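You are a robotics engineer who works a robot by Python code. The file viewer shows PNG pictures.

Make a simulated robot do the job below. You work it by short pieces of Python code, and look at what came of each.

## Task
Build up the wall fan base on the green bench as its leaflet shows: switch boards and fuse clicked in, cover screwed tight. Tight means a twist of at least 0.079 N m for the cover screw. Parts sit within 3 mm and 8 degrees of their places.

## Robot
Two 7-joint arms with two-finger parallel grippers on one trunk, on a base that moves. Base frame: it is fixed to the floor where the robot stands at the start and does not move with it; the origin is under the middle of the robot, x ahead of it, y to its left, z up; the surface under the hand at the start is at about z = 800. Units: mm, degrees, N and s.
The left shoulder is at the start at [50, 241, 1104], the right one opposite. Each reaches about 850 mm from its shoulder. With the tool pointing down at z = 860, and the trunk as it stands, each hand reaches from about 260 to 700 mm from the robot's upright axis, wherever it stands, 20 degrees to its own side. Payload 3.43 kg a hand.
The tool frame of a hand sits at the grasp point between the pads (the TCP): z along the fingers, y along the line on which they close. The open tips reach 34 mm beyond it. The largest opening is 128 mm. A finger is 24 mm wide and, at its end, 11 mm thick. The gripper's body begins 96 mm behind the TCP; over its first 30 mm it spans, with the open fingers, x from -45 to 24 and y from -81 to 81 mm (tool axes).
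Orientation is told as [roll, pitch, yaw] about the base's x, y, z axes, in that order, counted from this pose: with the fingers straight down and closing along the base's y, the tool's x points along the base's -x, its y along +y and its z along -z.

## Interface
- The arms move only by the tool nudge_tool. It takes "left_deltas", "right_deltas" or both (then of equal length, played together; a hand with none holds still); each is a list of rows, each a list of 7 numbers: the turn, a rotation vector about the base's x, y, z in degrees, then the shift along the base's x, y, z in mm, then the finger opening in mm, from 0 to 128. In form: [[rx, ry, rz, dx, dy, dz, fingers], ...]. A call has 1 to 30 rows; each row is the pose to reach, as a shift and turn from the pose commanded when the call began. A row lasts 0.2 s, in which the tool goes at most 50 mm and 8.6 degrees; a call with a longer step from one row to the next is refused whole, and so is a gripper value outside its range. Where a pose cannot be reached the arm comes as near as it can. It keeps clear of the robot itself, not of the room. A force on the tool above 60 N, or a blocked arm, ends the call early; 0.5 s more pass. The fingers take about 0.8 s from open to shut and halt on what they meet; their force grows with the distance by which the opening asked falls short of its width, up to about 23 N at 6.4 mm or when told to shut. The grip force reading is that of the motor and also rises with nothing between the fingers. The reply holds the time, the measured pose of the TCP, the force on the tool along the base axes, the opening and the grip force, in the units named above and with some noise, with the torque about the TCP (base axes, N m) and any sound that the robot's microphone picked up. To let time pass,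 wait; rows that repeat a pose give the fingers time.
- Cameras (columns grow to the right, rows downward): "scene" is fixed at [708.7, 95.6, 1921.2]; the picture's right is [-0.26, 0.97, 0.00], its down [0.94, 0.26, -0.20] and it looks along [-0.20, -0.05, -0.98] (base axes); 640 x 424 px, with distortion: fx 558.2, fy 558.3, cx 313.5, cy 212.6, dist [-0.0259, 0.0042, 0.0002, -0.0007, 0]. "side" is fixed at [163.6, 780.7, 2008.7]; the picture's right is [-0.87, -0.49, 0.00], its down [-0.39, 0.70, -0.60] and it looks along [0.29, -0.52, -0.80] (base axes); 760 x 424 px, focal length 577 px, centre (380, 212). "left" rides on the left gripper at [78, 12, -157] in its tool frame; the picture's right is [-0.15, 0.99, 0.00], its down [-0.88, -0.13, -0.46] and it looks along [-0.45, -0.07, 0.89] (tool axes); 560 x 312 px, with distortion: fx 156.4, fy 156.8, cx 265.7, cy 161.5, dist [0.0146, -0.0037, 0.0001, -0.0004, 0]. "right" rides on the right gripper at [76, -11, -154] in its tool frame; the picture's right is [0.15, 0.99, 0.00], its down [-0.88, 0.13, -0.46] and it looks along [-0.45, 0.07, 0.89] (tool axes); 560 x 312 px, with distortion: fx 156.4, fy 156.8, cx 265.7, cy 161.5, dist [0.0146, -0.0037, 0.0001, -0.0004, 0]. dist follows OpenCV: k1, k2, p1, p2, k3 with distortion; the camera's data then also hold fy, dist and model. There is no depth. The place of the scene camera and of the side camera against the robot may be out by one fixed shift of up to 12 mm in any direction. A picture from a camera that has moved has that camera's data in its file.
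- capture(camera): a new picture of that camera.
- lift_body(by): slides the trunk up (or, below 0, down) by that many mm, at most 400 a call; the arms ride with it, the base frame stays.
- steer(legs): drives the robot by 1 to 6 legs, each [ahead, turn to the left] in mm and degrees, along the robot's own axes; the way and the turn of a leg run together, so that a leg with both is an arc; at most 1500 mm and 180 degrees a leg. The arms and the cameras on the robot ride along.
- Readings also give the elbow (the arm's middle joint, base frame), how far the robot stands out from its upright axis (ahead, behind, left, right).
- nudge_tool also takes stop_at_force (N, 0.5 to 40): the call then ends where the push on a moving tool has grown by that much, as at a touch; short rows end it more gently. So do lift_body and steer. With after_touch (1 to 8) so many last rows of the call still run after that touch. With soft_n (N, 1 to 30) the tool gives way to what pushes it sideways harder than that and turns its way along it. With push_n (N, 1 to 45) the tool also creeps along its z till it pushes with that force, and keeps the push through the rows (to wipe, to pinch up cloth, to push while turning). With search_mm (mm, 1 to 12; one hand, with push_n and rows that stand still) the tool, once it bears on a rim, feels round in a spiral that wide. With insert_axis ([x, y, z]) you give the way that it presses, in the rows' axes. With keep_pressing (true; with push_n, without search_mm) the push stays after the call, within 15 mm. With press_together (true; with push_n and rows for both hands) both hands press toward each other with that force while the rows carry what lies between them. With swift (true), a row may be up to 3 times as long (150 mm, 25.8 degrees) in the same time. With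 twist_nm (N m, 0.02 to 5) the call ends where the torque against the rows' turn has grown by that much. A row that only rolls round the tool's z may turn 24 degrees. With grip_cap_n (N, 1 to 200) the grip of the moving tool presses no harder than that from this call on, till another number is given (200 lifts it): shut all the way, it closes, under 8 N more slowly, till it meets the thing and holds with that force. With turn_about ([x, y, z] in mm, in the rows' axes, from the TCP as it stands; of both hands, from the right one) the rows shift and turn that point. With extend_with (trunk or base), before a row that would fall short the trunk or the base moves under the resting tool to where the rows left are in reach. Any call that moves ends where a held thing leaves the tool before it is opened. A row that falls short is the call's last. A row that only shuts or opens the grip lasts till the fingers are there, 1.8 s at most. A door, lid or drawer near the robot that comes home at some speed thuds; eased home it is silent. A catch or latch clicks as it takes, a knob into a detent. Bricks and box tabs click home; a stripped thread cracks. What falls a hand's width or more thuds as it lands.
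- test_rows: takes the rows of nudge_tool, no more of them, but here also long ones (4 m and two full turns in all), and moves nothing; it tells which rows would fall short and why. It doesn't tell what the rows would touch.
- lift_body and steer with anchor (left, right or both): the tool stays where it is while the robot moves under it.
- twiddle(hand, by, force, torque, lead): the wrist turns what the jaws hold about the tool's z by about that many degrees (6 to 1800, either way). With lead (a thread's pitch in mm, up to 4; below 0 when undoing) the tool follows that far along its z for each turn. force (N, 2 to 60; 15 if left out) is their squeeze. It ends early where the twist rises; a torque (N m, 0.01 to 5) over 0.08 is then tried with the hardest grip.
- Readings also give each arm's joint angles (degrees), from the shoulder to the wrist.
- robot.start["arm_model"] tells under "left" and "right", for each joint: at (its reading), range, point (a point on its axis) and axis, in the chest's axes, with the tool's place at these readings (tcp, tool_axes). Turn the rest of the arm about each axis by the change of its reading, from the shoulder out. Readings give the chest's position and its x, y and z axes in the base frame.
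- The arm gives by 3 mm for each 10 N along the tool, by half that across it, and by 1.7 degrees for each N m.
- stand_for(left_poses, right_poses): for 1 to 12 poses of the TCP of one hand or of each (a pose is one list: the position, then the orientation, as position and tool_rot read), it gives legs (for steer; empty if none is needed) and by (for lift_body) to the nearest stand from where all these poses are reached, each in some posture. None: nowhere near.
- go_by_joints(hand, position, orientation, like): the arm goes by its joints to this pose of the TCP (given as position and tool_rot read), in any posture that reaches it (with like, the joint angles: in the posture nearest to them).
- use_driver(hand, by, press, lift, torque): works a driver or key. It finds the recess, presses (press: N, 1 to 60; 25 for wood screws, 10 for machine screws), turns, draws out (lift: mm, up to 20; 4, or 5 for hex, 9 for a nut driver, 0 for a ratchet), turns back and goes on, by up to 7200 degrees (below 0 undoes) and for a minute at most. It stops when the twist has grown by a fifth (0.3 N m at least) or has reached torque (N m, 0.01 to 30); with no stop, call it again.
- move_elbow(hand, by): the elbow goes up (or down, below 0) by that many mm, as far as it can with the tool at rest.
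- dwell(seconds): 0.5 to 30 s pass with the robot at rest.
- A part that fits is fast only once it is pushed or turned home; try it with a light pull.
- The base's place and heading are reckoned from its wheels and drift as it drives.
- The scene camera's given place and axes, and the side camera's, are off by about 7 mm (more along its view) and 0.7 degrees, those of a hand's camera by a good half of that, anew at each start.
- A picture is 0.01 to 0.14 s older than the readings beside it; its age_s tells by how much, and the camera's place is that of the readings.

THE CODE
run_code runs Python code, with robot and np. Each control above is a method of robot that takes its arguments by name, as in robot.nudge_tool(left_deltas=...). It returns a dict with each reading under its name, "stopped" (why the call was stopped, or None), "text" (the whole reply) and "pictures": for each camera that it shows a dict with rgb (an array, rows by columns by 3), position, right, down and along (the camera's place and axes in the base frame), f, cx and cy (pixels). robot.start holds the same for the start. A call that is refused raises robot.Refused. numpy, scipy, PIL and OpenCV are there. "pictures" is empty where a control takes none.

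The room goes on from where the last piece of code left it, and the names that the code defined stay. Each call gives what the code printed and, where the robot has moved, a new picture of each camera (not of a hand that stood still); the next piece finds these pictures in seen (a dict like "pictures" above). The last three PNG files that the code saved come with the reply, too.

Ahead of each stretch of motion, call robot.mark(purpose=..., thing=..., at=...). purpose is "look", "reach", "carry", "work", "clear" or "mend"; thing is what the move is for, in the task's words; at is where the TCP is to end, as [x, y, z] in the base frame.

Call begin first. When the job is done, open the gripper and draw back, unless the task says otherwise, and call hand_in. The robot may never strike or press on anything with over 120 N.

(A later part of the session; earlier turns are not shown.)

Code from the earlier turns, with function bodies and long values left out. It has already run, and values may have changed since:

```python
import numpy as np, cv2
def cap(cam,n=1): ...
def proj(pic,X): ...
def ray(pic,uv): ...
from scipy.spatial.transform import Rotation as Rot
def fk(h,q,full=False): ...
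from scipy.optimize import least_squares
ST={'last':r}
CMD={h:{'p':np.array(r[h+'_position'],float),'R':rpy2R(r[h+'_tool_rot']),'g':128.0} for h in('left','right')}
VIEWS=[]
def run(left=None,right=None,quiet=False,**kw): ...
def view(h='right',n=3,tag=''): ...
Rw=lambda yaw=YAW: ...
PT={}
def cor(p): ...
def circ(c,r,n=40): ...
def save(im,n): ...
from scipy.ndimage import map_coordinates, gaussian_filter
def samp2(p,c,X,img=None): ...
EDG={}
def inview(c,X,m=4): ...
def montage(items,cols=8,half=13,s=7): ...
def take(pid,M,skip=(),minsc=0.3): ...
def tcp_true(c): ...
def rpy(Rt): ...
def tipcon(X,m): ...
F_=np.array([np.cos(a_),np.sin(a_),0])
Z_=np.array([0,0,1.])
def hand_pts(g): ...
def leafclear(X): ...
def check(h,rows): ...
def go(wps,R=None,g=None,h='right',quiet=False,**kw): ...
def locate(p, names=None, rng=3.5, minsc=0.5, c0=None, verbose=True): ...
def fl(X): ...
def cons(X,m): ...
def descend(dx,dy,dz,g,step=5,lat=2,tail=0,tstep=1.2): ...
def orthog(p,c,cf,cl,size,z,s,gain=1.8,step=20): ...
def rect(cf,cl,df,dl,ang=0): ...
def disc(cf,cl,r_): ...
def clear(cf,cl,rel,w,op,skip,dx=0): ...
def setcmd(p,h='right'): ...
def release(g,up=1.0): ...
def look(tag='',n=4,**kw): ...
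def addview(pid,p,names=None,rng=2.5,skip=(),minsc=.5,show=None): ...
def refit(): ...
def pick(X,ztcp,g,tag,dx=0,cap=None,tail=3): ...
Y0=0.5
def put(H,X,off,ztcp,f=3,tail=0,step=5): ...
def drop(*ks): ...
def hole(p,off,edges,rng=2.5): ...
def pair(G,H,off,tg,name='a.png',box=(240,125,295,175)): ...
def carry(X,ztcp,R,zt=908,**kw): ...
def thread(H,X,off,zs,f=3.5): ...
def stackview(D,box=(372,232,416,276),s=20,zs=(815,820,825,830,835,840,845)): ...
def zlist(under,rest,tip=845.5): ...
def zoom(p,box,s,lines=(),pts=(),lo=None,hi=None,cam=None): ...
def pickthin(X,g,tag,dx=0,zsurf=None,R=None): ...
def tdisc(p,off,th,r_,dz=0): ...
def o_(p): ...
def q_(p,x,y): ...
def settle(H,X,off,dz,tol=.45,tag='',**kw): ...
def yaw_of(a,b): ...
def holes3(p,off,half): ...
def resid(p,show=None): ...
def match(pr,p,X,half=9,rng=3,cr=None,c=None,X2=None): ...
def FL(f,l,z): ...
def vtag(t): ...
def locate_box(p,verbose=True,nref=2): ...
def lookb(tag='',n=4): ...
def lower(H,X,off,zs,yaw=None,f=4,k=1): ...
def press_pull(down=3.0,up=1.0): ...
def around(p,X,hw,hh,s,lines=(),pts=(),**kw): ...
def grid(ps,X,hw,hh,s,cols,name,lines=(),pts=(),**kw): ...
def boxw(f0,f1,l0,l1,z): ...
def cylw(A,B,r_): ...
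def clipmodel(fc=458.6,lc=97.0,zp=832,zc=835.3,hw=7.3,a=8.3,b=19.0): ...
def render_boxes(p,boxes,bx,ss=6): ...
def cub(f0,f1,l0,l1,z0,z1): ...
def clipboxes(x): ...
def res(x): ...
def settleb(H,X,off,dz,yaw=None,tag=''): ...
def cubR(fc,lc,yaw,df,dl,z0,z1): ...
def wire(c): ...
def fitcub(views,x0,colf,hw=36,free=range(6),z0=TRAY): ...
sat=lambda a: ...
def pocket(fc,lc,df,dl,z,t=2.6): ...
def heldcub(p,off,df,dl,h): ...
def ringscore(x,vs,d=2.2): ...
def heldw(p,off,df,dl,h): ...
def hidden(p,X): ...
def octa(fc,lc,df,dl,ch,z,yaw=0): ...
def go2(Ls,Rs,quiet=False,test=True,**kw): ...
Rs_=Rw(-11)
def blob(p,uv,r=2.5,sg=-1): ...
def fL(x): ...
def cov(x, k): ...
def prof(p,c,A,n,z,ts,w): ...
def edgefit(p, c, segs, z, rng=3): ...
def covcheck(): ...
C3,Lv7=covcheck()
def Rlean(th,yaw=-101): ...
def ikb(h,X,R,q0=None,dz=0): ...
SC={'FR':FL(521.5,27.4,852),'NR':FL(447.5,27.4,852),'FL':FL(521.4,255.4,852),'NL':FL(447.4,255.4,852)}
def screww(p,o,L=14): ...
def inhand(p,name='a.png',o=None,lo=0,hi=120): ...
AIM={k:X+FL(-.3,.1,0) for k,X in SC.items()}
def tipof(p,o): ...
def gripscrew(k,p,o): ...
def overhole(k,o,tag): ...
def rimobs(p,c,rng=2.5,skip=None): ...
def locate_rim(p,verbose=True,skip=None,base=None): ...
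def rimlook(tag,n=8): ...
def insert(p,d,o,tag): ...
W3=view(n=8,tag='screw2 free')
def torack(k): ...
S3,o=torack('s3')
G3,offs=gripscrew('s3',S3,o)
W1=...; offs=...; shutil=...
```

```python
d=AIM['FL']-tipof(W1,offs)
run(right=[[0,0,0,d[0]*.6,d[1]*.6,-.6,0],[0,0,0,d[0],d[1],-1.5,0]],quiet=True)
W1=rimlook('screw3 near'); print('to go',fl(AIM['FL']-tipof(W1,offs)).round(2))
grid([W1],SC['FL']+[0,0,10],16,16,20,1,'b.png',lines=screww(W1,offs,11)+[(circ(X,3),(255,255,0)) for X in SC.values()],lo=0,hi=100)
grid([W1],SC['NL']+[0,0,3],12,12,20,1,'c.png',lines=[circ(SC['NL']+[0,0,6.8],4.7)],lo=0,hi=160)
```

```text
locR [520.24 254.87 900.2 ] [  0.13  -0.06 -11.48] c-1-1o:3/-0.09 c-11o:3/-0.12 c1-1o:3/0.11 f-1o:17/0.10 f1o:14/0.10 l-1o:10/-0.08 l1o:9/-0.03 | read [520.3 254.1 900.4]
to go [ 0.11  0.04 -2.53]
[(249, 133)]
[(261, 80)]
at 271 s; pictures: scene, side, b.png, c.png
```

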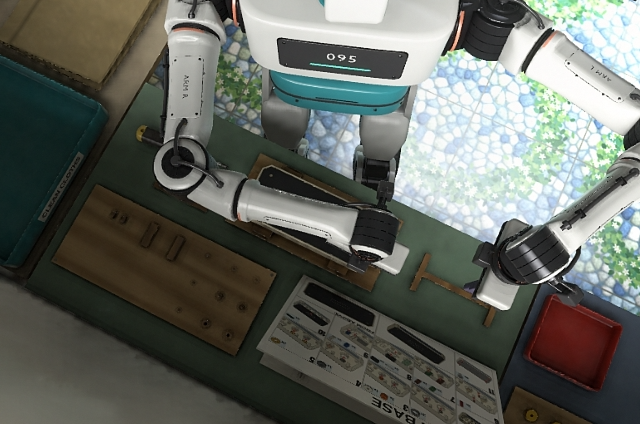

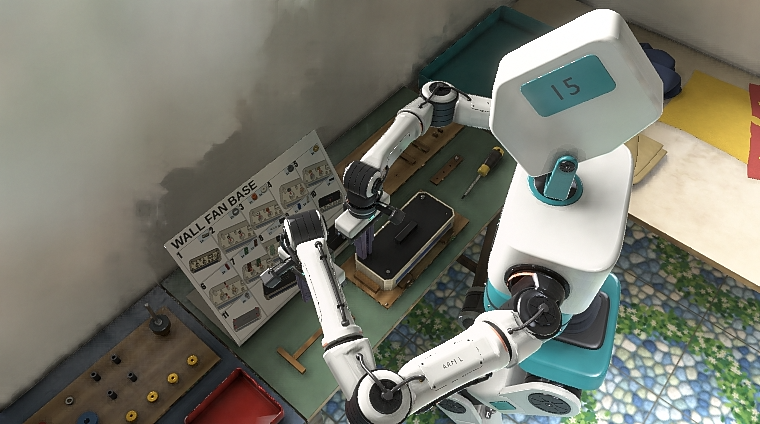

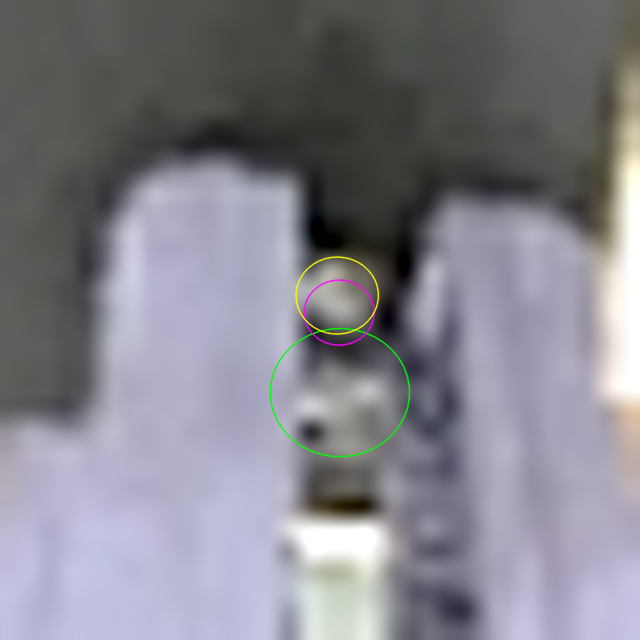

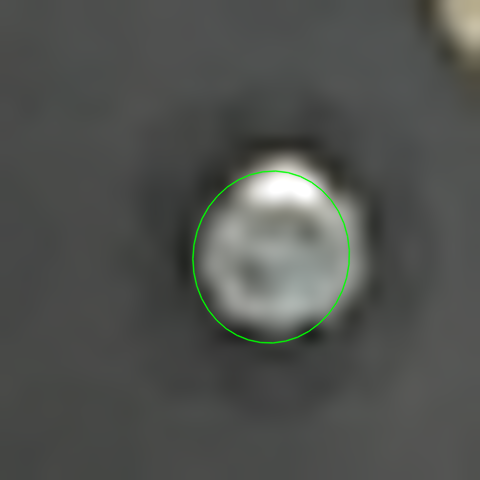

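```python
W2=insert(W1,FL(-0.1,0.2,0),offs,'screw3 down')
```

```text
t=273.6 stopped=stopped in row 10 (right hand): the force on the tool changed by as much as was asked; the commanded pose now lies on the row's line, as far along as the tool got
 right p=[558.6, 151.4, 889.0] rot=[0.2, -0.2, -11.1] F=[0.4, 0.3, 0.4] T=[-0.02, -0.04, -0.02] open=8.2 grip=22.7 q=[90, -1, -85, 80, -91, 95, -80]
 | right joints allow a turn about the tool's z of: [250.0, -90.0] | stopped in row 10 (right hand): the force on the tool changed by as much as was asked; the commanded pose now lies on the row's line, as far along as the tool got
locR [519.44 255.24 889.46] [  0.15  -0.07 -11.13] c-1-1o:3/-0.02 c-11o:3/-0.09 c1-1o:3/0.11 f-1o:17/0.09 f1o:14/0.11 l-1o:10/-0.11 l1o:9/0.01 | read [518.7 254.  889.2]
head at [520.17 255.82 859.78]
at 274 s; pictures: scene, right, side, a.png
```

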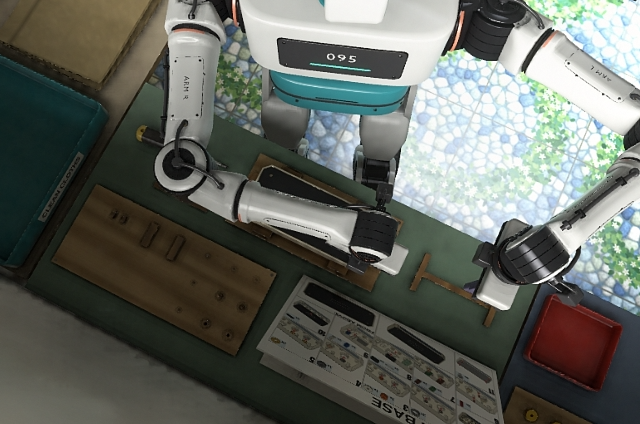

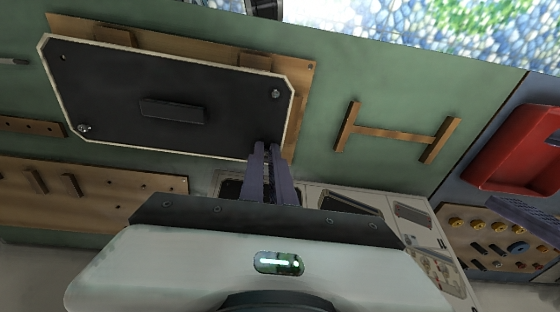

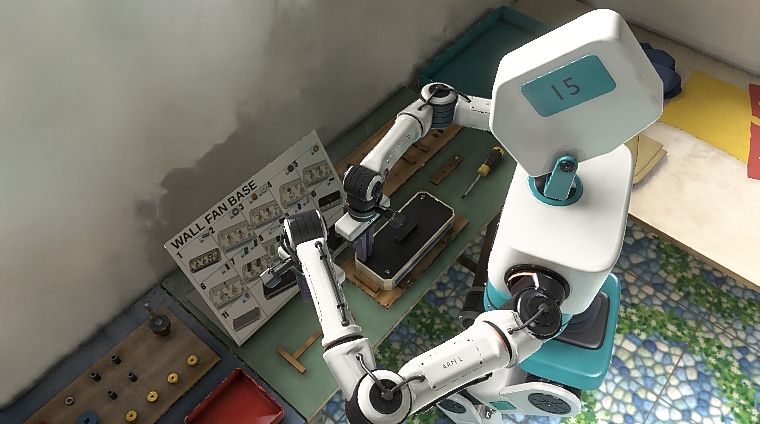

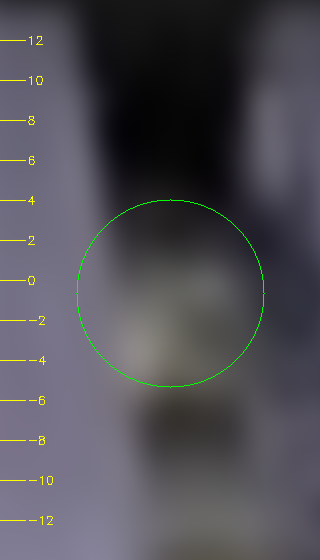

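```python
robot.mark(purpose='clear',thing='cover screw',at=(CMD['right']['p']+[0,0,25]).round(1).tolist())
release(16,up=1.2)
W3=view(n=8,tag='screw3 free'); W3['cam']=cor(W3); save(inhand(W3,o=offs),'b.png')
S4,o=torack('s4')
save(around(S4,S4['t']+S4['R']@o,20,16,14,[circ(S4['t']+S4['R']@o,4.7)],(),lo=0,hi=160)[0],'a.png')
```

```text
rows 16 leaflet clearance 78.9
t=278.3 stopped=None
 right p=[512.1, -277.9, 856.4] rot=[-0.3, 0.4, -11.2] F=[0.0, 0.0, -0.5] T=[-0.03, 0.0, -0.01] open=16.1 grip=0.0 q=[77, 84, -78, 132, -92, 91, -113]
 | right joints allow a turn about the tool's z of: [280.0, -60.0]
locR [ 554.62 -175.82  856.57] [ -0.29   0.33 -11.11] c-1-1i:3/0.10 c1-1i:3/0.19 f-1o:4/-0.04 f1o:13/-0.02 l-1i:10/-0.02 | read [ 554.5 -174.9  857. ]
hole in tool [ 1.18  1.62 42.72] score 0.89
at 278 s; pictures: scene, right, side, b.png, a.png
```

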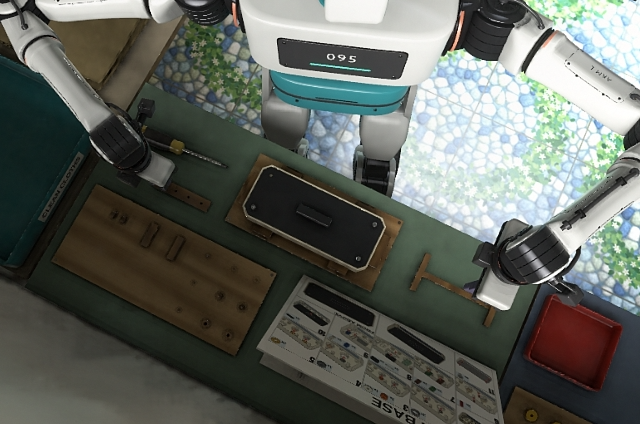

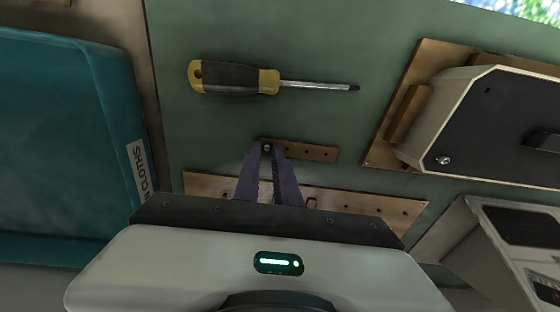

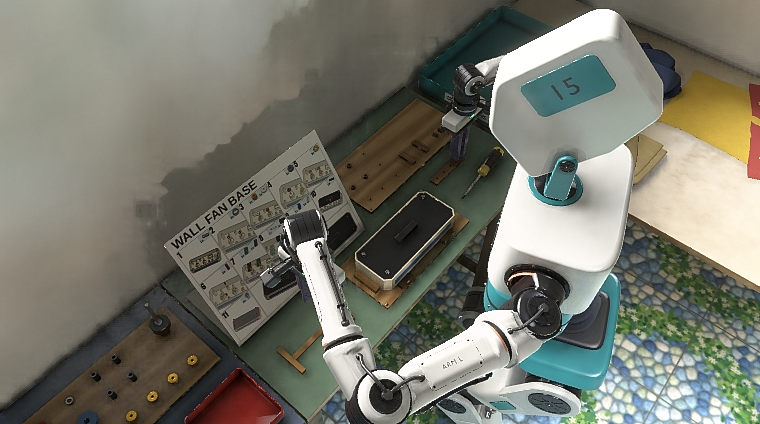

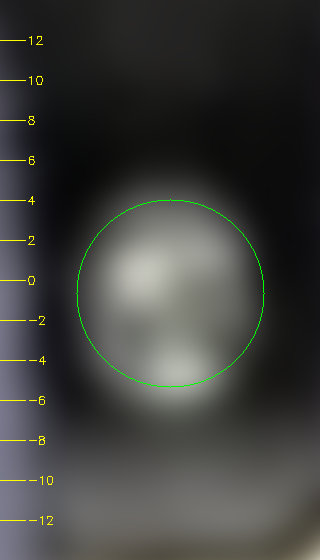

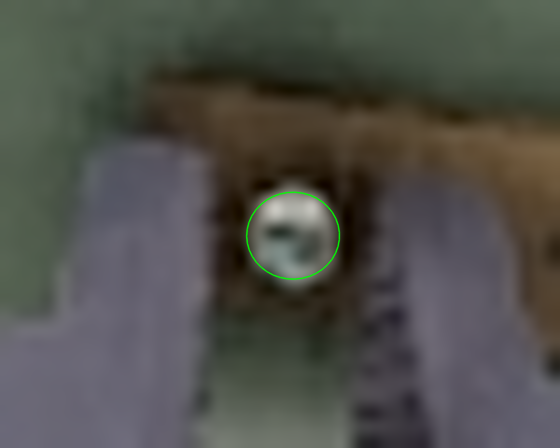

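```python
G4,offs=gripscrew('s4',S4,o)
if G4 is not None:
    locate_rim(G4); dz=843.65-G4['t'][2]; offs=offs+[dz*.42,0,-dz]; print(offs); setcmd(G4)
    shutil.copy('a.png','b.png')
    W1=overhole('NR',offs,'screw4 over')
```

```text
hole in tool [-0.46  1.03 29.79] score 0.92
t=280.8 stopped=None
 right p=[509.0, -276.3, 844.0] rot=[-0.3, 0.4, -11.2] F=[0.2, 0.2, 0.4] T=[0.0, -0.01, 0.01] open=8.2 grip=22.5 q=[75, 83, -79, 132, -94, 89, -112]
 | left_mean force: [0.13, 0.16, -0.14] | right_mean force: [-0.25, -0.03, -0.34] | right joints allow a turn about the tool's z of: [280.0, -60.0]
locR [ 552.6  -174.28  843.4 ] [ -0.27   0.32 -11.14] c-1-1i:3/0.01 c1-1i:3/0.20 f-1o:3/0.02 f1o:12/0.02 l-1i:10/-0.01 | read [ 551.5 -173.4  843.7]
[-1.1066668   0.5        29.54554661]
rows 10 leaflet clearance 148.2
t=283.2 stopped=None
 right p=[443.1, -57.5, 904.0] rot=[-0.3, 0.4, -11.3] F=[-0.2, -0.4, -0.5] T=[-0.01, 0.02, 0.0] open=8.2 grip=22.9 q=[90, 36, -80, 135, -83, 97, -61]
 | right joints allow a turn about the tool's z of: [230.0, -110.0]
locR [445.7   28.86 904.38] [ -0.29   0.39 -11.15] c-1-1i:1/-0.16 c-11o:3/-0.51 f-1i:17/0.09 l-1o:1/0.02 l1o:9/0.08 | read [445.1  29.4 903.6]
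to go [ 0.7  -1.63 -6.83]
[(248, 133)]
at 283 s; pictures: scene, right, side, b.png, a.png
```

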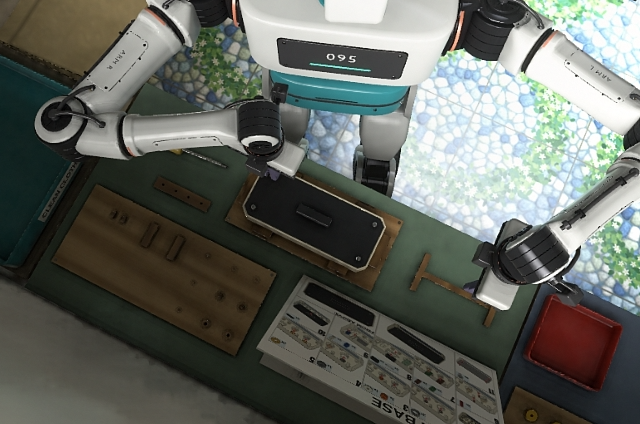

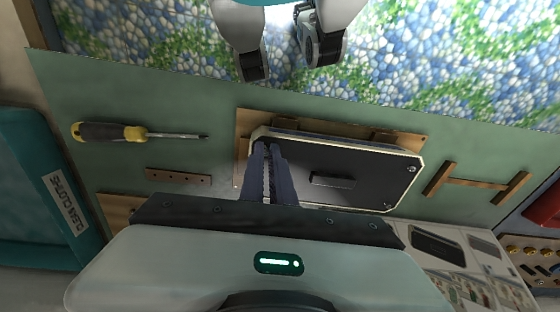

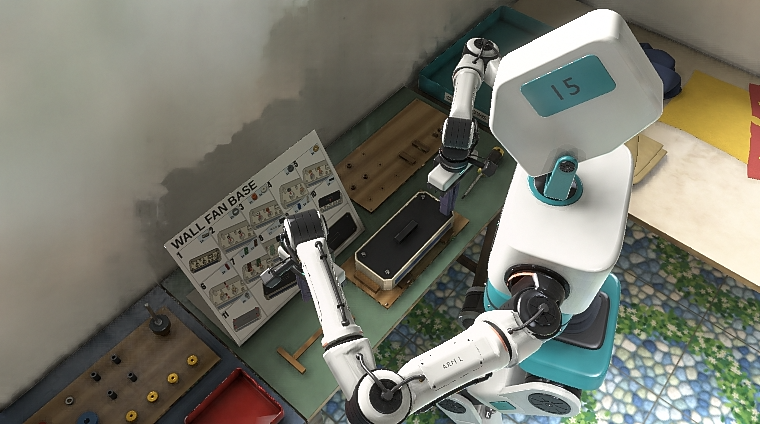

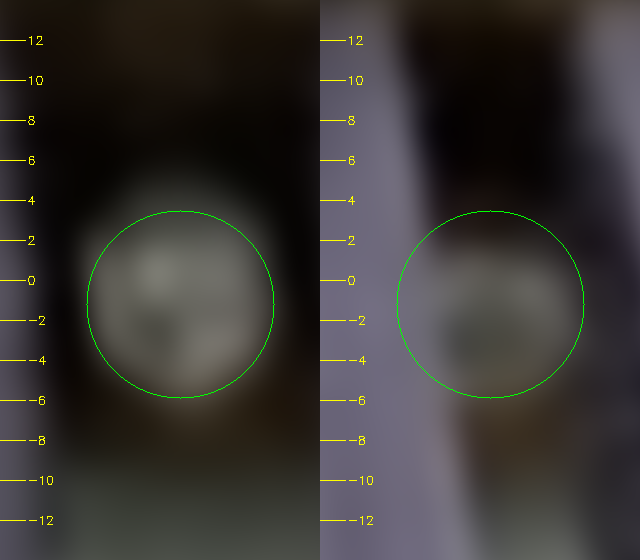

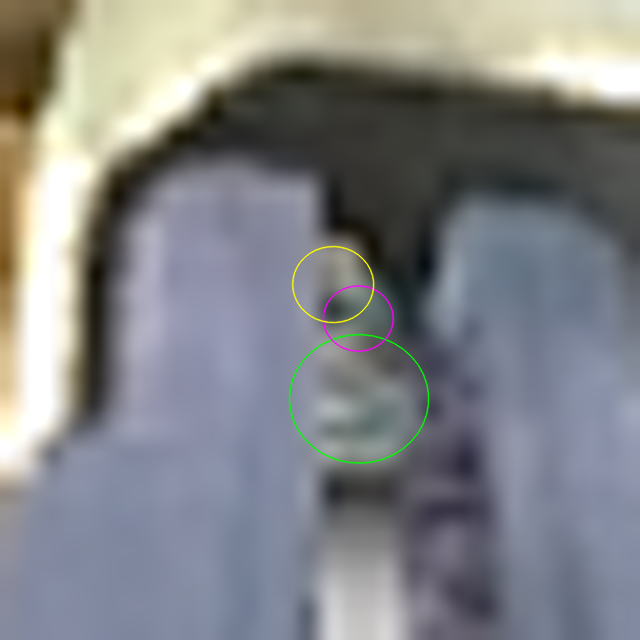

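```python
AIM['NR']=FL(446.8,27.4,852)
d=AIM['NR']-tipof(W1,offs)
run(right=[[0,0,0,d[0]*.7,d[1]*.7,-1.8,0],[0,0,0,d[0],d[1],-3.5,0]],quiet=True)
W1=rimlook('screw4 near'); print('to go',fl(AIM['NR']-tipof(W1,offs)).round(2))
grid([W1],SC['NR']+[0,0,10],16,16,20,1,'b.png',lines=screww(W1,offs,11)+[(circ(AIM['NR'],3),(255,255,0))],lo=0,hi=120)
```

```text
locR [446.8   27.04 900.57] [ -0.3   0.4 -11.1] c-1-1i:1/-0.16 c-11o:3/-0.29 f-1i:17/0.02 l-1o:1/0.07 l1o:9/0.09 | read [446.   28.  900.6]
to go [-0.78  0.1  -3.02]
[(249, 133)]
at 284 s; pictures: scene, right, side, b.png
```

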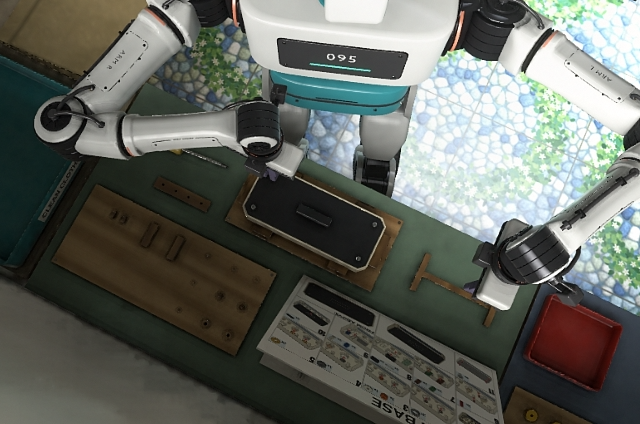

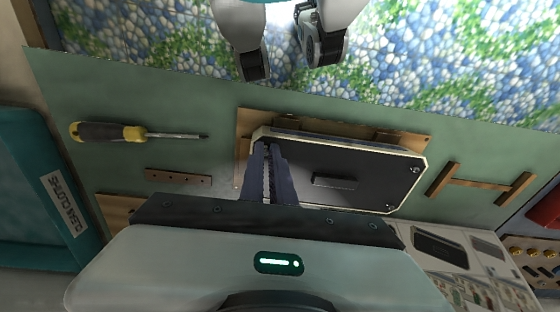

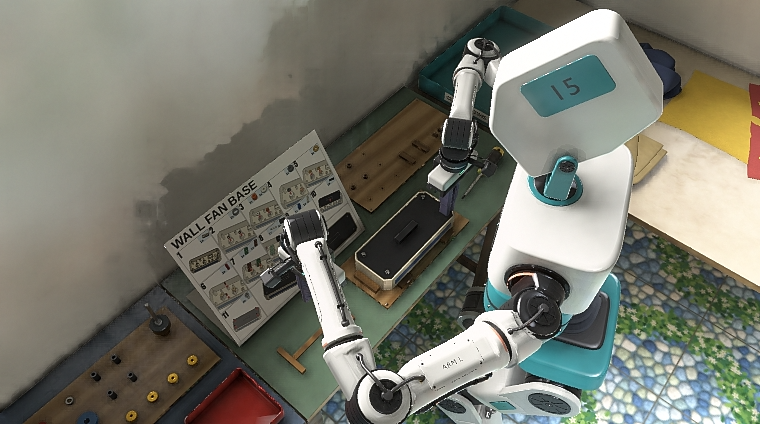

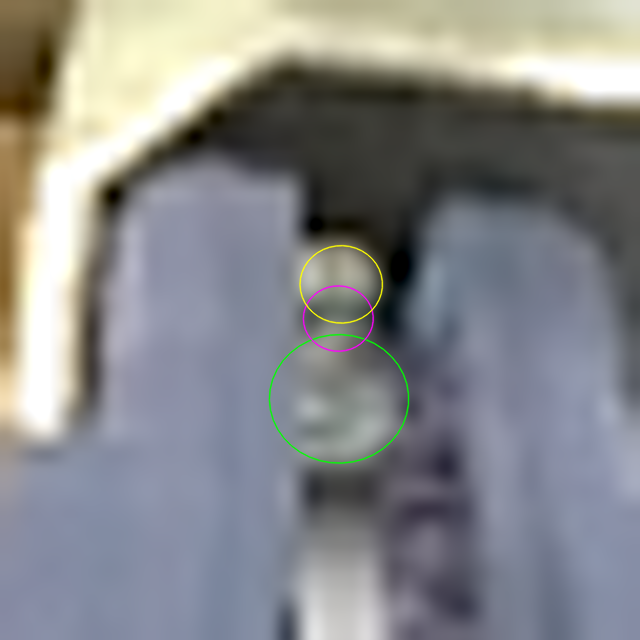

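```python
W2=insert(W1,FL(-0.8,0.0,0),offs,'screw4 down')
```

```text
t=285.6 stopped=stopped in row 6 (right hand): the force on the tool changed by as much as was asked; the commanded pose now lies on the row's line, as far along as the tool got
 right p=[444.8, -59.6, 896.8] rot=[-0.3, 0.4, -11.2] F=[0.1, 1.1, -0.3] T=[-0.01, 0.03, 0.03] open=8.2 grip=23.0 q=[89, 36, -81, 135, -85, 96, -61]
 | right joints allow a turn about the tool's z of: [230.0, -110.0] | stopped in row 6 (right hand): the force on the tool changed by as much as was asked; the commanded pose now lies on the row's line, as far along as the tool got
locR [446.95  26.25 896.93] [ -0.29   0.37 -11.11] c-1-1i:1/-0.23 c-11o:3/-0.49 f-1i:17/0.08 l-1o:1/0.07 l1o:8/0.01 | read [447.3  26.  896.4]
head at [447.86  26.61 867.37]
at 286 s; pictures: scene, right, side, a.png
```

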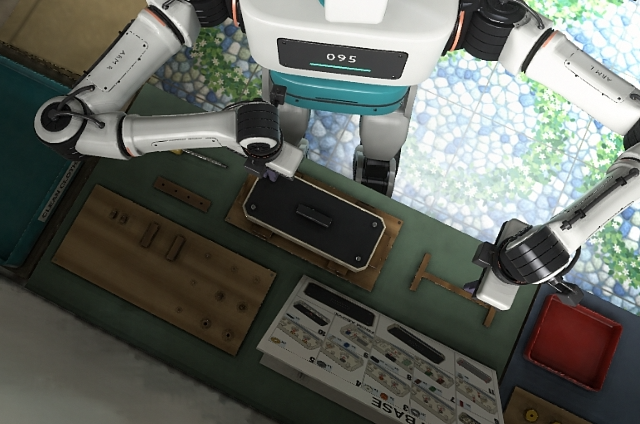

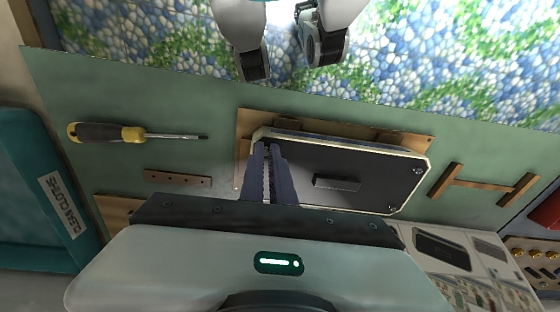

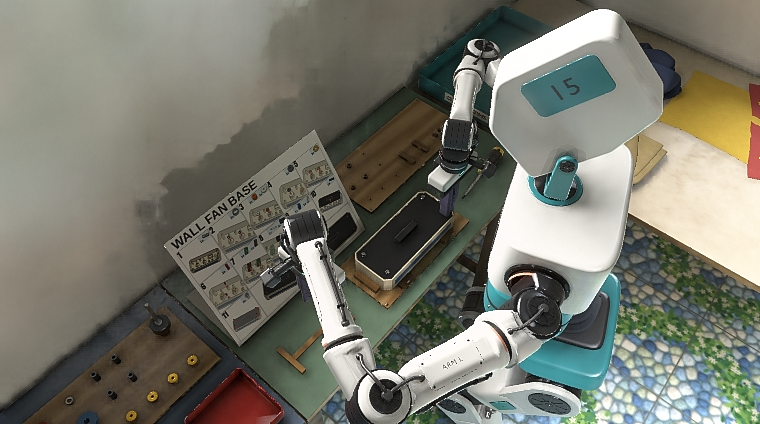

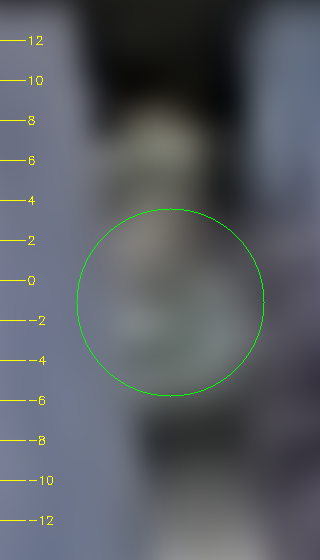

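```python
d=FL(-1.25,1.0,0); z0=W2['t'][2]
r=run(right=[[0,0,0,d[0]*.5,d[1]*.5,.5,0],[0,0,0,d[0],d[1],.5,0]]+[[0,0,0,d[0],d[1],z-z0,0] for z in np.arange(z0-.6,885.5,-1.4)],stop_at_force=3)
W2=rimlook('screw4 down'); print('head at',fl(W2['t']+W2['R']@offs).round(2)); save(inhand(W2,o=offs),'a.png')
```

```text
t=287.9 stopped=stopped in row 9 (right hand): the force on the tool changed by as much as was asked; the commanded pose now lies on the row's line, as far along as the tool got
 right p=[442.5, -58.9, 888.6] rot=[-0.3, 0.4, -11.2] F=[-0.4, 0.2, 0.2] T=[0.0, 0.0, -0.02] open=8.2 grip=23.1 q=[88, 36, -82, 136, -86, 96, -61]
 | right joints allow a turn about the tool's z of: [230.0, -110.0] | stopped in row 9 (right hand): the force on the tool changed by as much as was asked; the commanded pose now lies on the row's line, as far along as the tool got
locR [445.71  25.72 890.07] [ -0.28   0.32 -10.92] c-11o:3/-0.46 f-1i:17/0.03 l1o:8/0.06 | read [444.6  26.3 890.6]
head at [446.65  26.08 860.52]
at 288 s; pictures: scene, right, side, a.png
```

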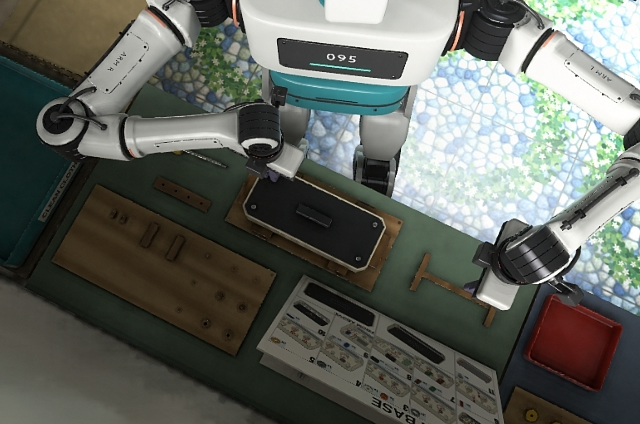

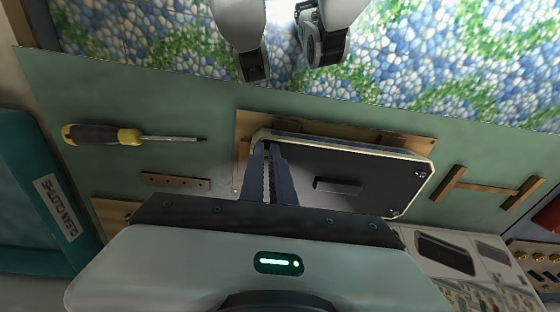

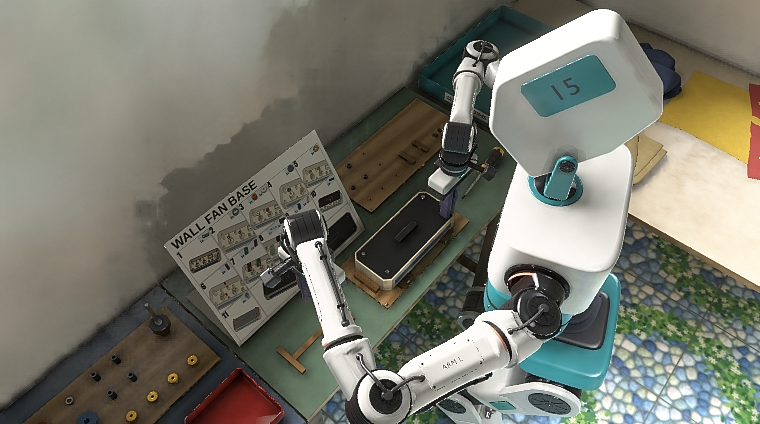

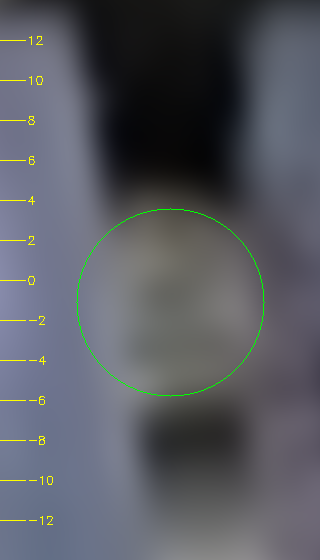

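```python
robot.mark(purpose='clear',thing='cover screw',at=(CMD['right']['p']+[0,0,100]).round(1).tolist())
release(17,up=1.2)
W3=view(n=8,tag='screw4 free'); W3['cam']=cor(W3); save(inhand(W3,o=offs),'b.png')
DV=[vtag(t) for t in('s1 around','s1 hover','s2 grip','s3 hover','s4 hover','s4 grip','screw1 over','screw4 over','cap in','term free')]+[C3]
# silhouette of the driver: everything that is not bench green
def notgreen(p):
    a=p['rgbf']+8; return (a[...,1]-.5*(a[...,0]+a[...,2]))/a.mean(2)
def drv(x):
    T=FL(*x[:3]); Bk=FL(*x[3:6]); u=(Bk-T)/np.linalg.norm(Bk-T); return T,Bk,u
def sil(c,T,u,s_,r_):
    out=[]
    for sg in(1,-1):
        P=T+np.outer(s_,u); n=np.cross(u,P-c['position']); n/=np.linalg.norm(n,axis=1)[:,None]; out.append(P+sg*n*np.array(r_)[:,None])
    return out
x0=np.array([461.5,-69.5,805,479.5,-285,813])
T,Bk,u=drv(x0); Ld=np.linalg.norm(Bk-T)
sp=np.array([0,5,14,100,101,108,120,128,150,190,205,212,216.]); rp=np.array([0,2.7,3,3,9,13.5,12.8,13,15.3,16.5,16,11,0])
ims=[]
for p in DV[:8:1]:
    c=p['cam']; uu=proj(c,(T+Bk)/2).astype(int); x_=int(np.clip(uu[0]-100,0,360)); y_=int(np.clip(uu[1]-28,0,250))
    ims.append(zoom(p,(x_,y_,x_+200,y_+56),4,lines=sil(c,T,u,sp,rp)))
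save(np.vstack([np.hstack(ims[i:i+2]) for i in range(0,8,2)]),'a.png')
```

```text
at 289 s; pictures: scene, right, side, b.png, a.png
```

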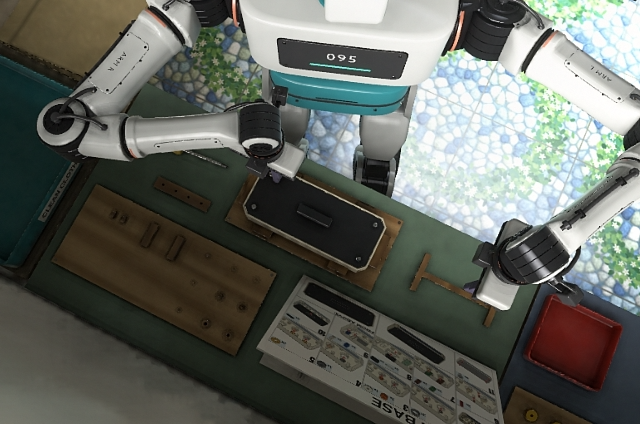

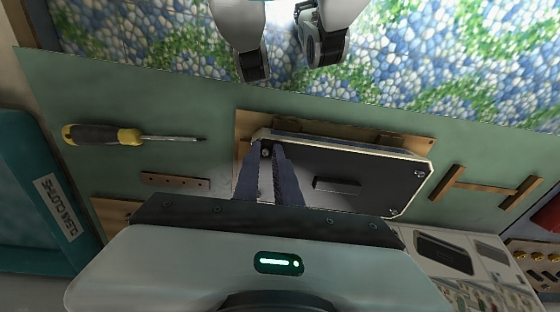

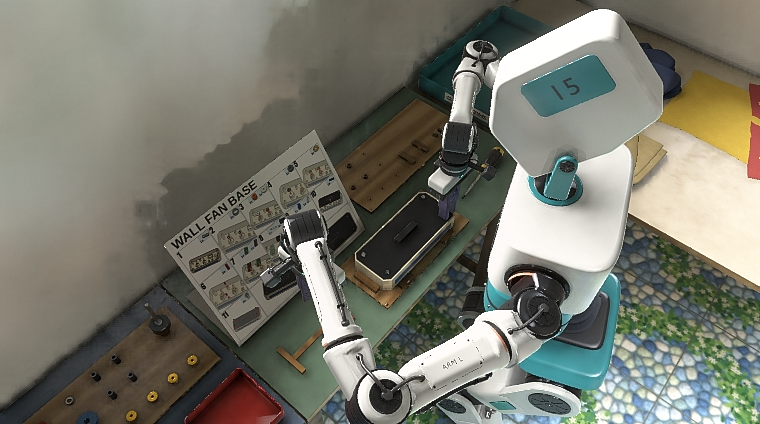

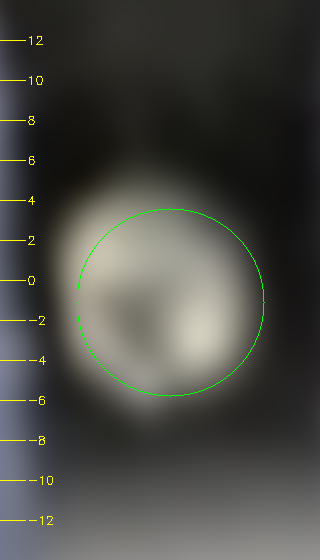

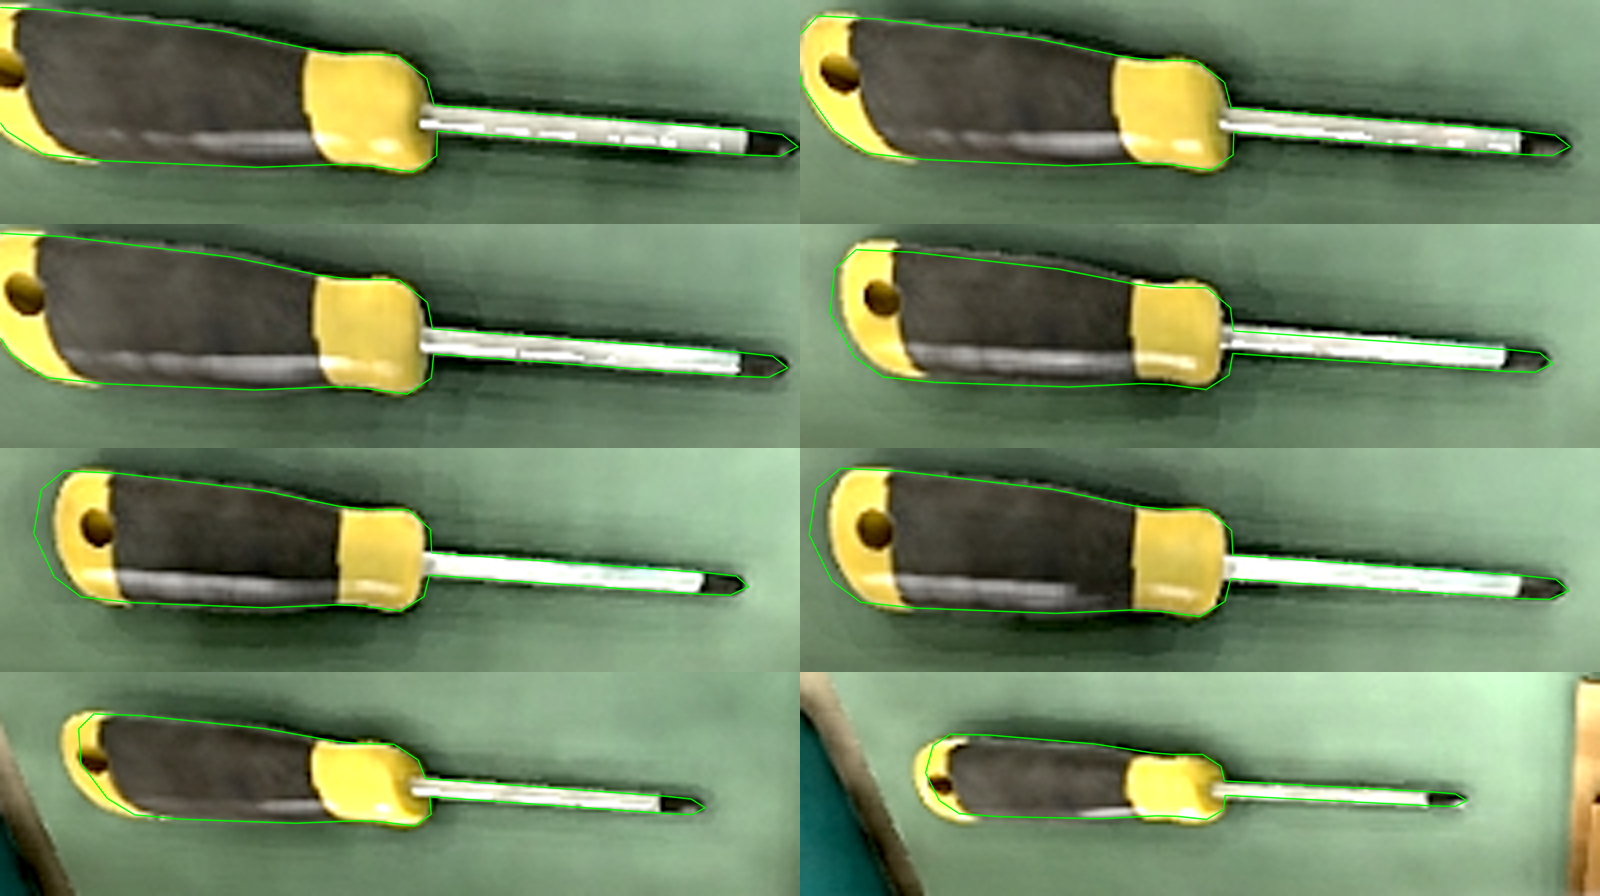

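```python
def shaftpts(p,c,T,u,ss,rng=5,pol=1):
    out=[]; img=p['rgbf'].mean(2)
    for s_ in ss:
        P=T+s_*u; n=np.cross(u,P-c['position']); n/=np.linalg.norm(n)
        if not inview(c,P,6): continue
        ts=np.arange(-rng-3,rng+3.01,.1); Q=P+ts[:,None,None]*n+np.linspace(-4,4,7)[None,:,None]*u
        v=samp2(p,c,Q,np.log(img+10)).mean(1); g=np.gradient(gaussian_filter(v,2,mode='nearest'))*pol
        a,b=ts[np.argmax(g)],ts[np.argmin(g)]
        if 3.5<b-a<9: out.append(proj(c,P+n*(a+b)/2))
    return out
VV=[p for p in VIEWS if 'cam' in p and p['hand']=='right' and 't' in p and p.get('tag') in('s1 around','s1 hover','s2 grip','s4 hover','screw1 over','screw4 over','screw4 near','cap in','term over pins','fuse free','fuse down','cap over pocket','cover on','R1','brass2 hover','ringA hover')]
obs=[(p,np.array(shaftpts(p,p['cam'],T,u,range(25,96,10)))) for p in VV]; obs=[(p,U) for p,U in obs if len(U)>3]
def fr(x):
    A=FL(x[0],-70,x[1]); B=FL(x[2],-170,x[3]); d=(B-A)/np.linalg.norm(B-A); out=[]
    for p,U in obs:
        v=ray(p['cam'],U); n=np.cross(v,d); n/=np.linalg.norm(n,axis=1)[:,None]; out.append(n@(A-p['cam']['position']))
    return np.concatenate(out)
s=least_squares(fr,[461.5,805,470,809],loss='soft_l1',f_scale=.4); print(s.x.round(2),np.median(np.abs(s.fun)))
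i=0
for p,U in obs: print(p['tag'],fl(p['cam']['position']).round(0),s.fun[i:i+len(U)].mean().round(2)); i+=len(U)
```

```text
[461.18 805.71 469.86 812.01] 0.12685603507406307
R1 [ 439.  -42. 1241.] 0.95
fuse down [ 376.   81. 1038.] 0.12
fuse free [ 376.   81. 1044.] 0.0
cap over pocket [ 425.   81. 1046.] 0.15
cap in [ 423.   82. 1032.] -0.06
cap in [ 423.   82. 1032.] -0.06
term over pins [ 400.   41. 1048.] 0.12
s1 hover [ 473.  -98. 1023.] 0.24
s1 around [ 471.  -98. 1008.] 0.04
cover on [ 438.  -43. 1063.] -0.22
cover on [ 438.  -44. 1063.] -0.06
screw1 over [ 438.   12. 1071.] -0.28
screw1 over [ 438.   12. 1071.] -0.26
s2 grip [ 471. -128. 1007.] -0.07
s4 hover [ 473. -188. 1021.] -0.02
screw4 over [ 364.   17. 1069.] -0.01
screw4 near [ 365.   15. 1065.] -0.06
at 289 s; pictures: none, as the robot has not moved
```

```python
r=ST['last']; CH=np.array(r['chest position']); CA=np.array(r['chest axes']); qr=np.array(r['right_joint angles']); ql=np.array(r['left_joint angles']); print(r['trunk travel left (down, up)'])
DG=FL(471.35,-187,813.0); YD=-96.05; RDg=Rw(YD)
def show(h,X,R,q0,dz,tag=''):
    q,e=ikb(h,X,R,q0,dz); pts=fk(h,q,True)[2]; W=[fl(CH+[0,0,dz]+CA.T@p_).round(0) for p_ in (pts[3],pts[5])]
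    print(tag,h,q.round(0),round(e,1),'elbow',W[0],'wrist',W[1]); return q
for dz in(80,100,120):
    for zt in(838,900): q1=show('right',DG*[1,1,0]+[0,0,zt],RDg,qr+[0,30,0,0,0,0,60],dz,'pick %d %d'%(dz,zt))
dz=110
def handover(G,dpsi):
    R=Rw(YD-dpsi); tr=G-R@[0,Y0,25.1]; a=np.radians(3.2); z=R[:,0]*np.cos(a)+R[:,2]*np.sin(a); x=np.cross(Z_,z); x/=np.linalg.norm(x)
    if x@F_<0: x=-x
    RLh=np.c_[x,np.cross(z,x),z]; return tr,R,G-z*63,RLh
for G,dp in((FL(500,-20,985),150),(FL(510,-30,985),160),(FL(520,-20,985),140),(FL(520,0,985),150)):
    tr,R,tl,RLh=handover(G,dp)
    show('right',tr,R,q1+[0,-30,0,0,0,0,170],dz,str(fl(G).round(0))+str(dp)); q2=show('left',tl,RLh,ql+[0,-30,0,0,0,50,0],dz,'   ')
for k,X in SC.items(): show('left',X+[0,0,192],Rw(-166),ql,dz,k)
```

```text
[-271.0, 130.0]
pick 80 838 right [  70.   90. -100.  144. -115.   73.  -18.] 0.1 elbow [ 388. -459. 1171.] wrist [ 471. -187. 1074.]
pick 80 900 right [-15. 124. -12. 144. -89.  47. -22.] 17.1 elbow [ 418. -395. 1338.] wrist [ 493. -189. 1133.]
pick 100 838 right [  67.   89. -102.  142. -119.   70.  -17.] 0.0 elbow [ 396. -456. 1186.] wrist [ 471. -187. 1074.]
pick 100 900 right [-25. 133. -12. 144. -95.  35. -14.] 13.1 elbow [ 446. -355. 1380.] wrist [ 487. -188. 1133.]
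pick 120 838 right [  65.   87. -104.  140. -122.   67.  -16.] 0.0 elbow [ 404. -452. 1200.] wrist [ 471. -187. 1074.]
pick 120 900 right [ -35.  147.  -13.  144. -111.   19.    6.] 7.6 elbow [ 483. -281. 1420.] wrist [ 481. -188. 1134.]
[500. -20. 985.]150 right [-36. 147.  39. 134. -62.  53. 145.] 0.0 elbow [ 482. -266. 1418.] wrist [ 500.  -20. 1246.]
    left [ 19.  34. -66. 127.  32. -15. -91.] 0.0 elbow [150. 462. 958.] wrist [ 329.  225. 1002.]
[510. -30. 985.]160 right [-34. 146.  36. 133. -62.  53. 152.] 0.0 elbow [ 478. -274. 1418.] wrist [ 510.  -30. 1246.]
    left [  49.   36.  -90.  119.   62.    1. -103.] 0.0 elbow [ 246.  505. 1038.] wrist [ 384.  241. 1002.]
[520. -20. 985.]140 right [-37. 146.  39. 130. -63.  55. 132.] 0.0 elbow [ 488. -270. 1410.] wrist [ 520.  -20. 1246.]
    left [  5.  24. -59. 129.  12. -22. -85.] 0.0 elbow [108. 400. 922.] wrist [ 309.  191. 1002.]
[520.  -0. 985.]150 right [-42. 147.  44. 128. -64.  58. 145.] 0.0 elbow [ 502. -257. 1400.] wrist [ 520.    0. 1246.]
    left [ 25.  36. -68. 125.  39. -11. -93.] 0.0 elbow [166. 481. 976.] wrist [ 349.  245. 1002.]
FR left [101. -11. -88.  82. 100. -92. -82.] 0.0 elbow [ 417.  309. 1267.] wrist [ 522.   27. 1280.]
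NR left [102.  -7. -86.  99. 102. -90. -68.] 0.0 elbow [ 414.  326. 1273.] wrist [ 448.   27. 1280.]
FL left [ 99.  27. -88. 102.  99. -94. -99.] 0.0 elbow [ 338.  492. 1256.] wrist [ 521.  255. 1280.]
NL left [100.  34. -87. 119. 101. -94. -89.] 0.0 elbow [ 308.  521. 1257.] wrist [ 447.  255. 1280.]
at 289 s; pictures: none, as the robot has not moved
```

```python
CH0,CA0=CH.copy(),CA.copy(); print(CH0,r['robot x, y, heading'])
def sethead(dh):
    global CH,CA
    Rz=Rot.from_euler('z',dh,degrees=True).as_matrix(); o=np.array([*r['robot x, y, heading'][:2],0]); CH=o+Rz@(CH0-o); CA=CA0@Rz.T
for dh in(-14,-19):
    sethead(dh); dz=0; print('turn',dh)
    for zt in(838,900,980): q1=show('right',DG*[1,1,0]+[0,0,zt],RDg,qr+[0,30,0,0,0,0,60],dz,'pick %d'%zt)
    for G,dp in((FL(500,-60,965),150),(FL(520,-60,965),160),(FL(520,-80,965),140),(FL(520,-40,965),160)):
        tr,R,tl,RLh=handover(G,dp)
        show('right',tr,R,q1+[0,-30,0,0,0,0,170],dz,str(fl(G).round(0))+str(dp)); q2=show('left',tl,RLh,ql+[0,-30,0,0,0,50,0],dz,'   ')
    for k,X in SC.items(): show('left',X+[0,0,192],Rw(-166),ql,dz,k)
sethead(0)
D_=cap('side',4); save(cv2.resize(D_['rgb'],None,fx=2,fy=2,interpolation=cv2.INTER_CUBIC),'a.png')
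```

```text
[ 149.7   11.4 1099.9] [151.5, 14.7, 8.5]
turn -14
pick 838 right [ 82.  70. -87. 138. -96.  89. -22.] 0.0 elbow [ 364. -468. 1083.] wrist [ 471. -187. 1074.]
pick 900 right [ 89.  70. -80. 138. -84.  96. -22.] 0.0 elbow [ 367. -467. 1101.] wrist [ 471. -187. 1136.]
pick 980 right [ 98.  67. -72. 133. -70. 106. -20.] 0.0 elbow [ 379. -459. 1126.] wrist [ 471. -187. 1216.]
[500. -60. 965.]150 right [ 97.  38. -72. 120. -73. 106. 146.] 0.0 elbow [ 484. -347. 1139.] wrist [ 500.  -60. 1226.]
    left [  84.   31. -120.  144.  -36.  -58.   15.] 5.3 elbow [ 429.  455. 1063.] wrist [333. 183. 978.]
[520. -60. 965.]160 right [ 98.  38. -74. 116. -75. 106. 152.] 0.0 elbow [ 485. -346. 1140.] wrist [ 520.  -60. 1226.]
    left [ 32.  40. -61. 137.  30. -24. -71.] 0.0 elbow [297. 481. 894.] wrist [394. 211. 982.]
[520. -80. 965.]140 right [ 96.  41. -72. 118. -75. 107. 130.] 0.0 elbow [ 476. -362. 1132.] wrist [ 520.  -80. 1226.]
    left [ 47.  24. -91. 142. -27. -63. -22.] 0.0 elbow [374. 414. 902.] wrist [309. 131. 982.]
[520. -40. 965.]160 right [ 98.  34. -75. 114. -75. 105. 154.] 0.0 elbow [ 494. -328. 1143.] wrist [ 520.  -40. 1226.]
    left [ 32.  45. -60. 138.  35. -21. -73.] 0.0 elbow [286. 501. 909.] wrist [394. 231. 982.]
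FR left [ 111.    4.  -81.   87.  111. -101.  -74.] 0.0 elbow [ 458.  314. 1216.] wrist [ 522.   27. 1280.]
NR left [114.   6. -79. 101. 116. -98. -61.] 0.0 elbow [ 451.  324. 1229.] wrist [ 448.   27. 1280.]
FL left [ 110.   43.  -81.  107.  112. -107.  -92.] 0.0 elbow [ 377.  502. 1186.] wrist [ 521.  255. 1280.]
NL left [ 113.   49.  -78.  122.  119. -106.  -82.] 0.0 elbow [ 349.  524. 1188.] wrist [ 447.  255. 1280.]
turn -19
pick 838 right [ 82.  62. -87. 133. -96.  90. -24.] 0.0 elbow [ 357. -465. 1078.] wrist [ 471. -187. 1074.]
pick 900 right [ 89.  62. -80. 133. -85.  97. -23.] 0.0 elbow [ 360. -464. 1100.] wrist [ 471. -187. 1136.]
pick 980 right [ 98.  59. -73. 129. -72. 106. -22.] 0.0 elbow [ 369. -456. 1129.] wrist [ 471. -187. 1216.]
[500. -60. 965.]150 right [ 97.  32. -73. 116. -75. 106. 142.] 0.0 elbow [ 466. -346. 1140.] wrist [ 500.  -60. 1226.]
    left [ 110.    8. -147.  144.  -39.  -86.   46.] 19.6 elbow [ 488.  315. 1191.] wrist [343. 179. 965.]
[520. -60. 965.]160 right [ 98.  31. -75. 111. -76. 105. 148.] 0.0 elbow [ 467. -343. 1142.] wrist [ 520.  -60. 1226.]
    left [ 25.  43. -55. 140.  26. -25. -68.] 0.0 elbow [304. 483. 891.] wrist [394. 211. 982.]
[520. -80. 965.]140 right [ 96.  35. -72. 113. -77. 107. 127.] 0.0 elbow [ 460. -359. 1134.] wrist [ 520.  -80. 1226.]
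    left [ 102.    4. -132.  144.  -21.  -96.   33.] 2.5 elbow [ 499.  290. 1150.] wrist [310. 130. 980.]
[520. -40. 965.]160 right [ 98.  28. -75. 110. -77. 105. 150.] 0.0 elbow [ 475. -326. 1145.] wrist [ 520.  -40. 1226.]
    left [ 24.  48. -52. 141.  30. -22. -70.] 0.0 elbow [292. 503. 906.] wrist [394. 231. 982.]
FR left [ 111.   10.  -81.   92.  112. -101.  -70.] 0.0 elbow [ 479.  318. 1215.] wrist [ 522.   27. 1280.]
NR left [114.  11. -79. 105. 117. -98. -57.] 0.0 elbow [ 472.  323. 1230.] wrist [ 448.   27. 1280.]
FL left [ 111.   50.  -81.  112.  113. -108.  -89.] 0.0 elbow [ 391.  507. 1181.] wrist [ 521.  255. 1280.]
NL left [ 114.   56.  -78.  126.  121. -107.  -79.] 0.0 elbow [ 364.  527. 1183.] wrist [ 447.  255. 1280.]
at 289 s; pictures: a.png
```

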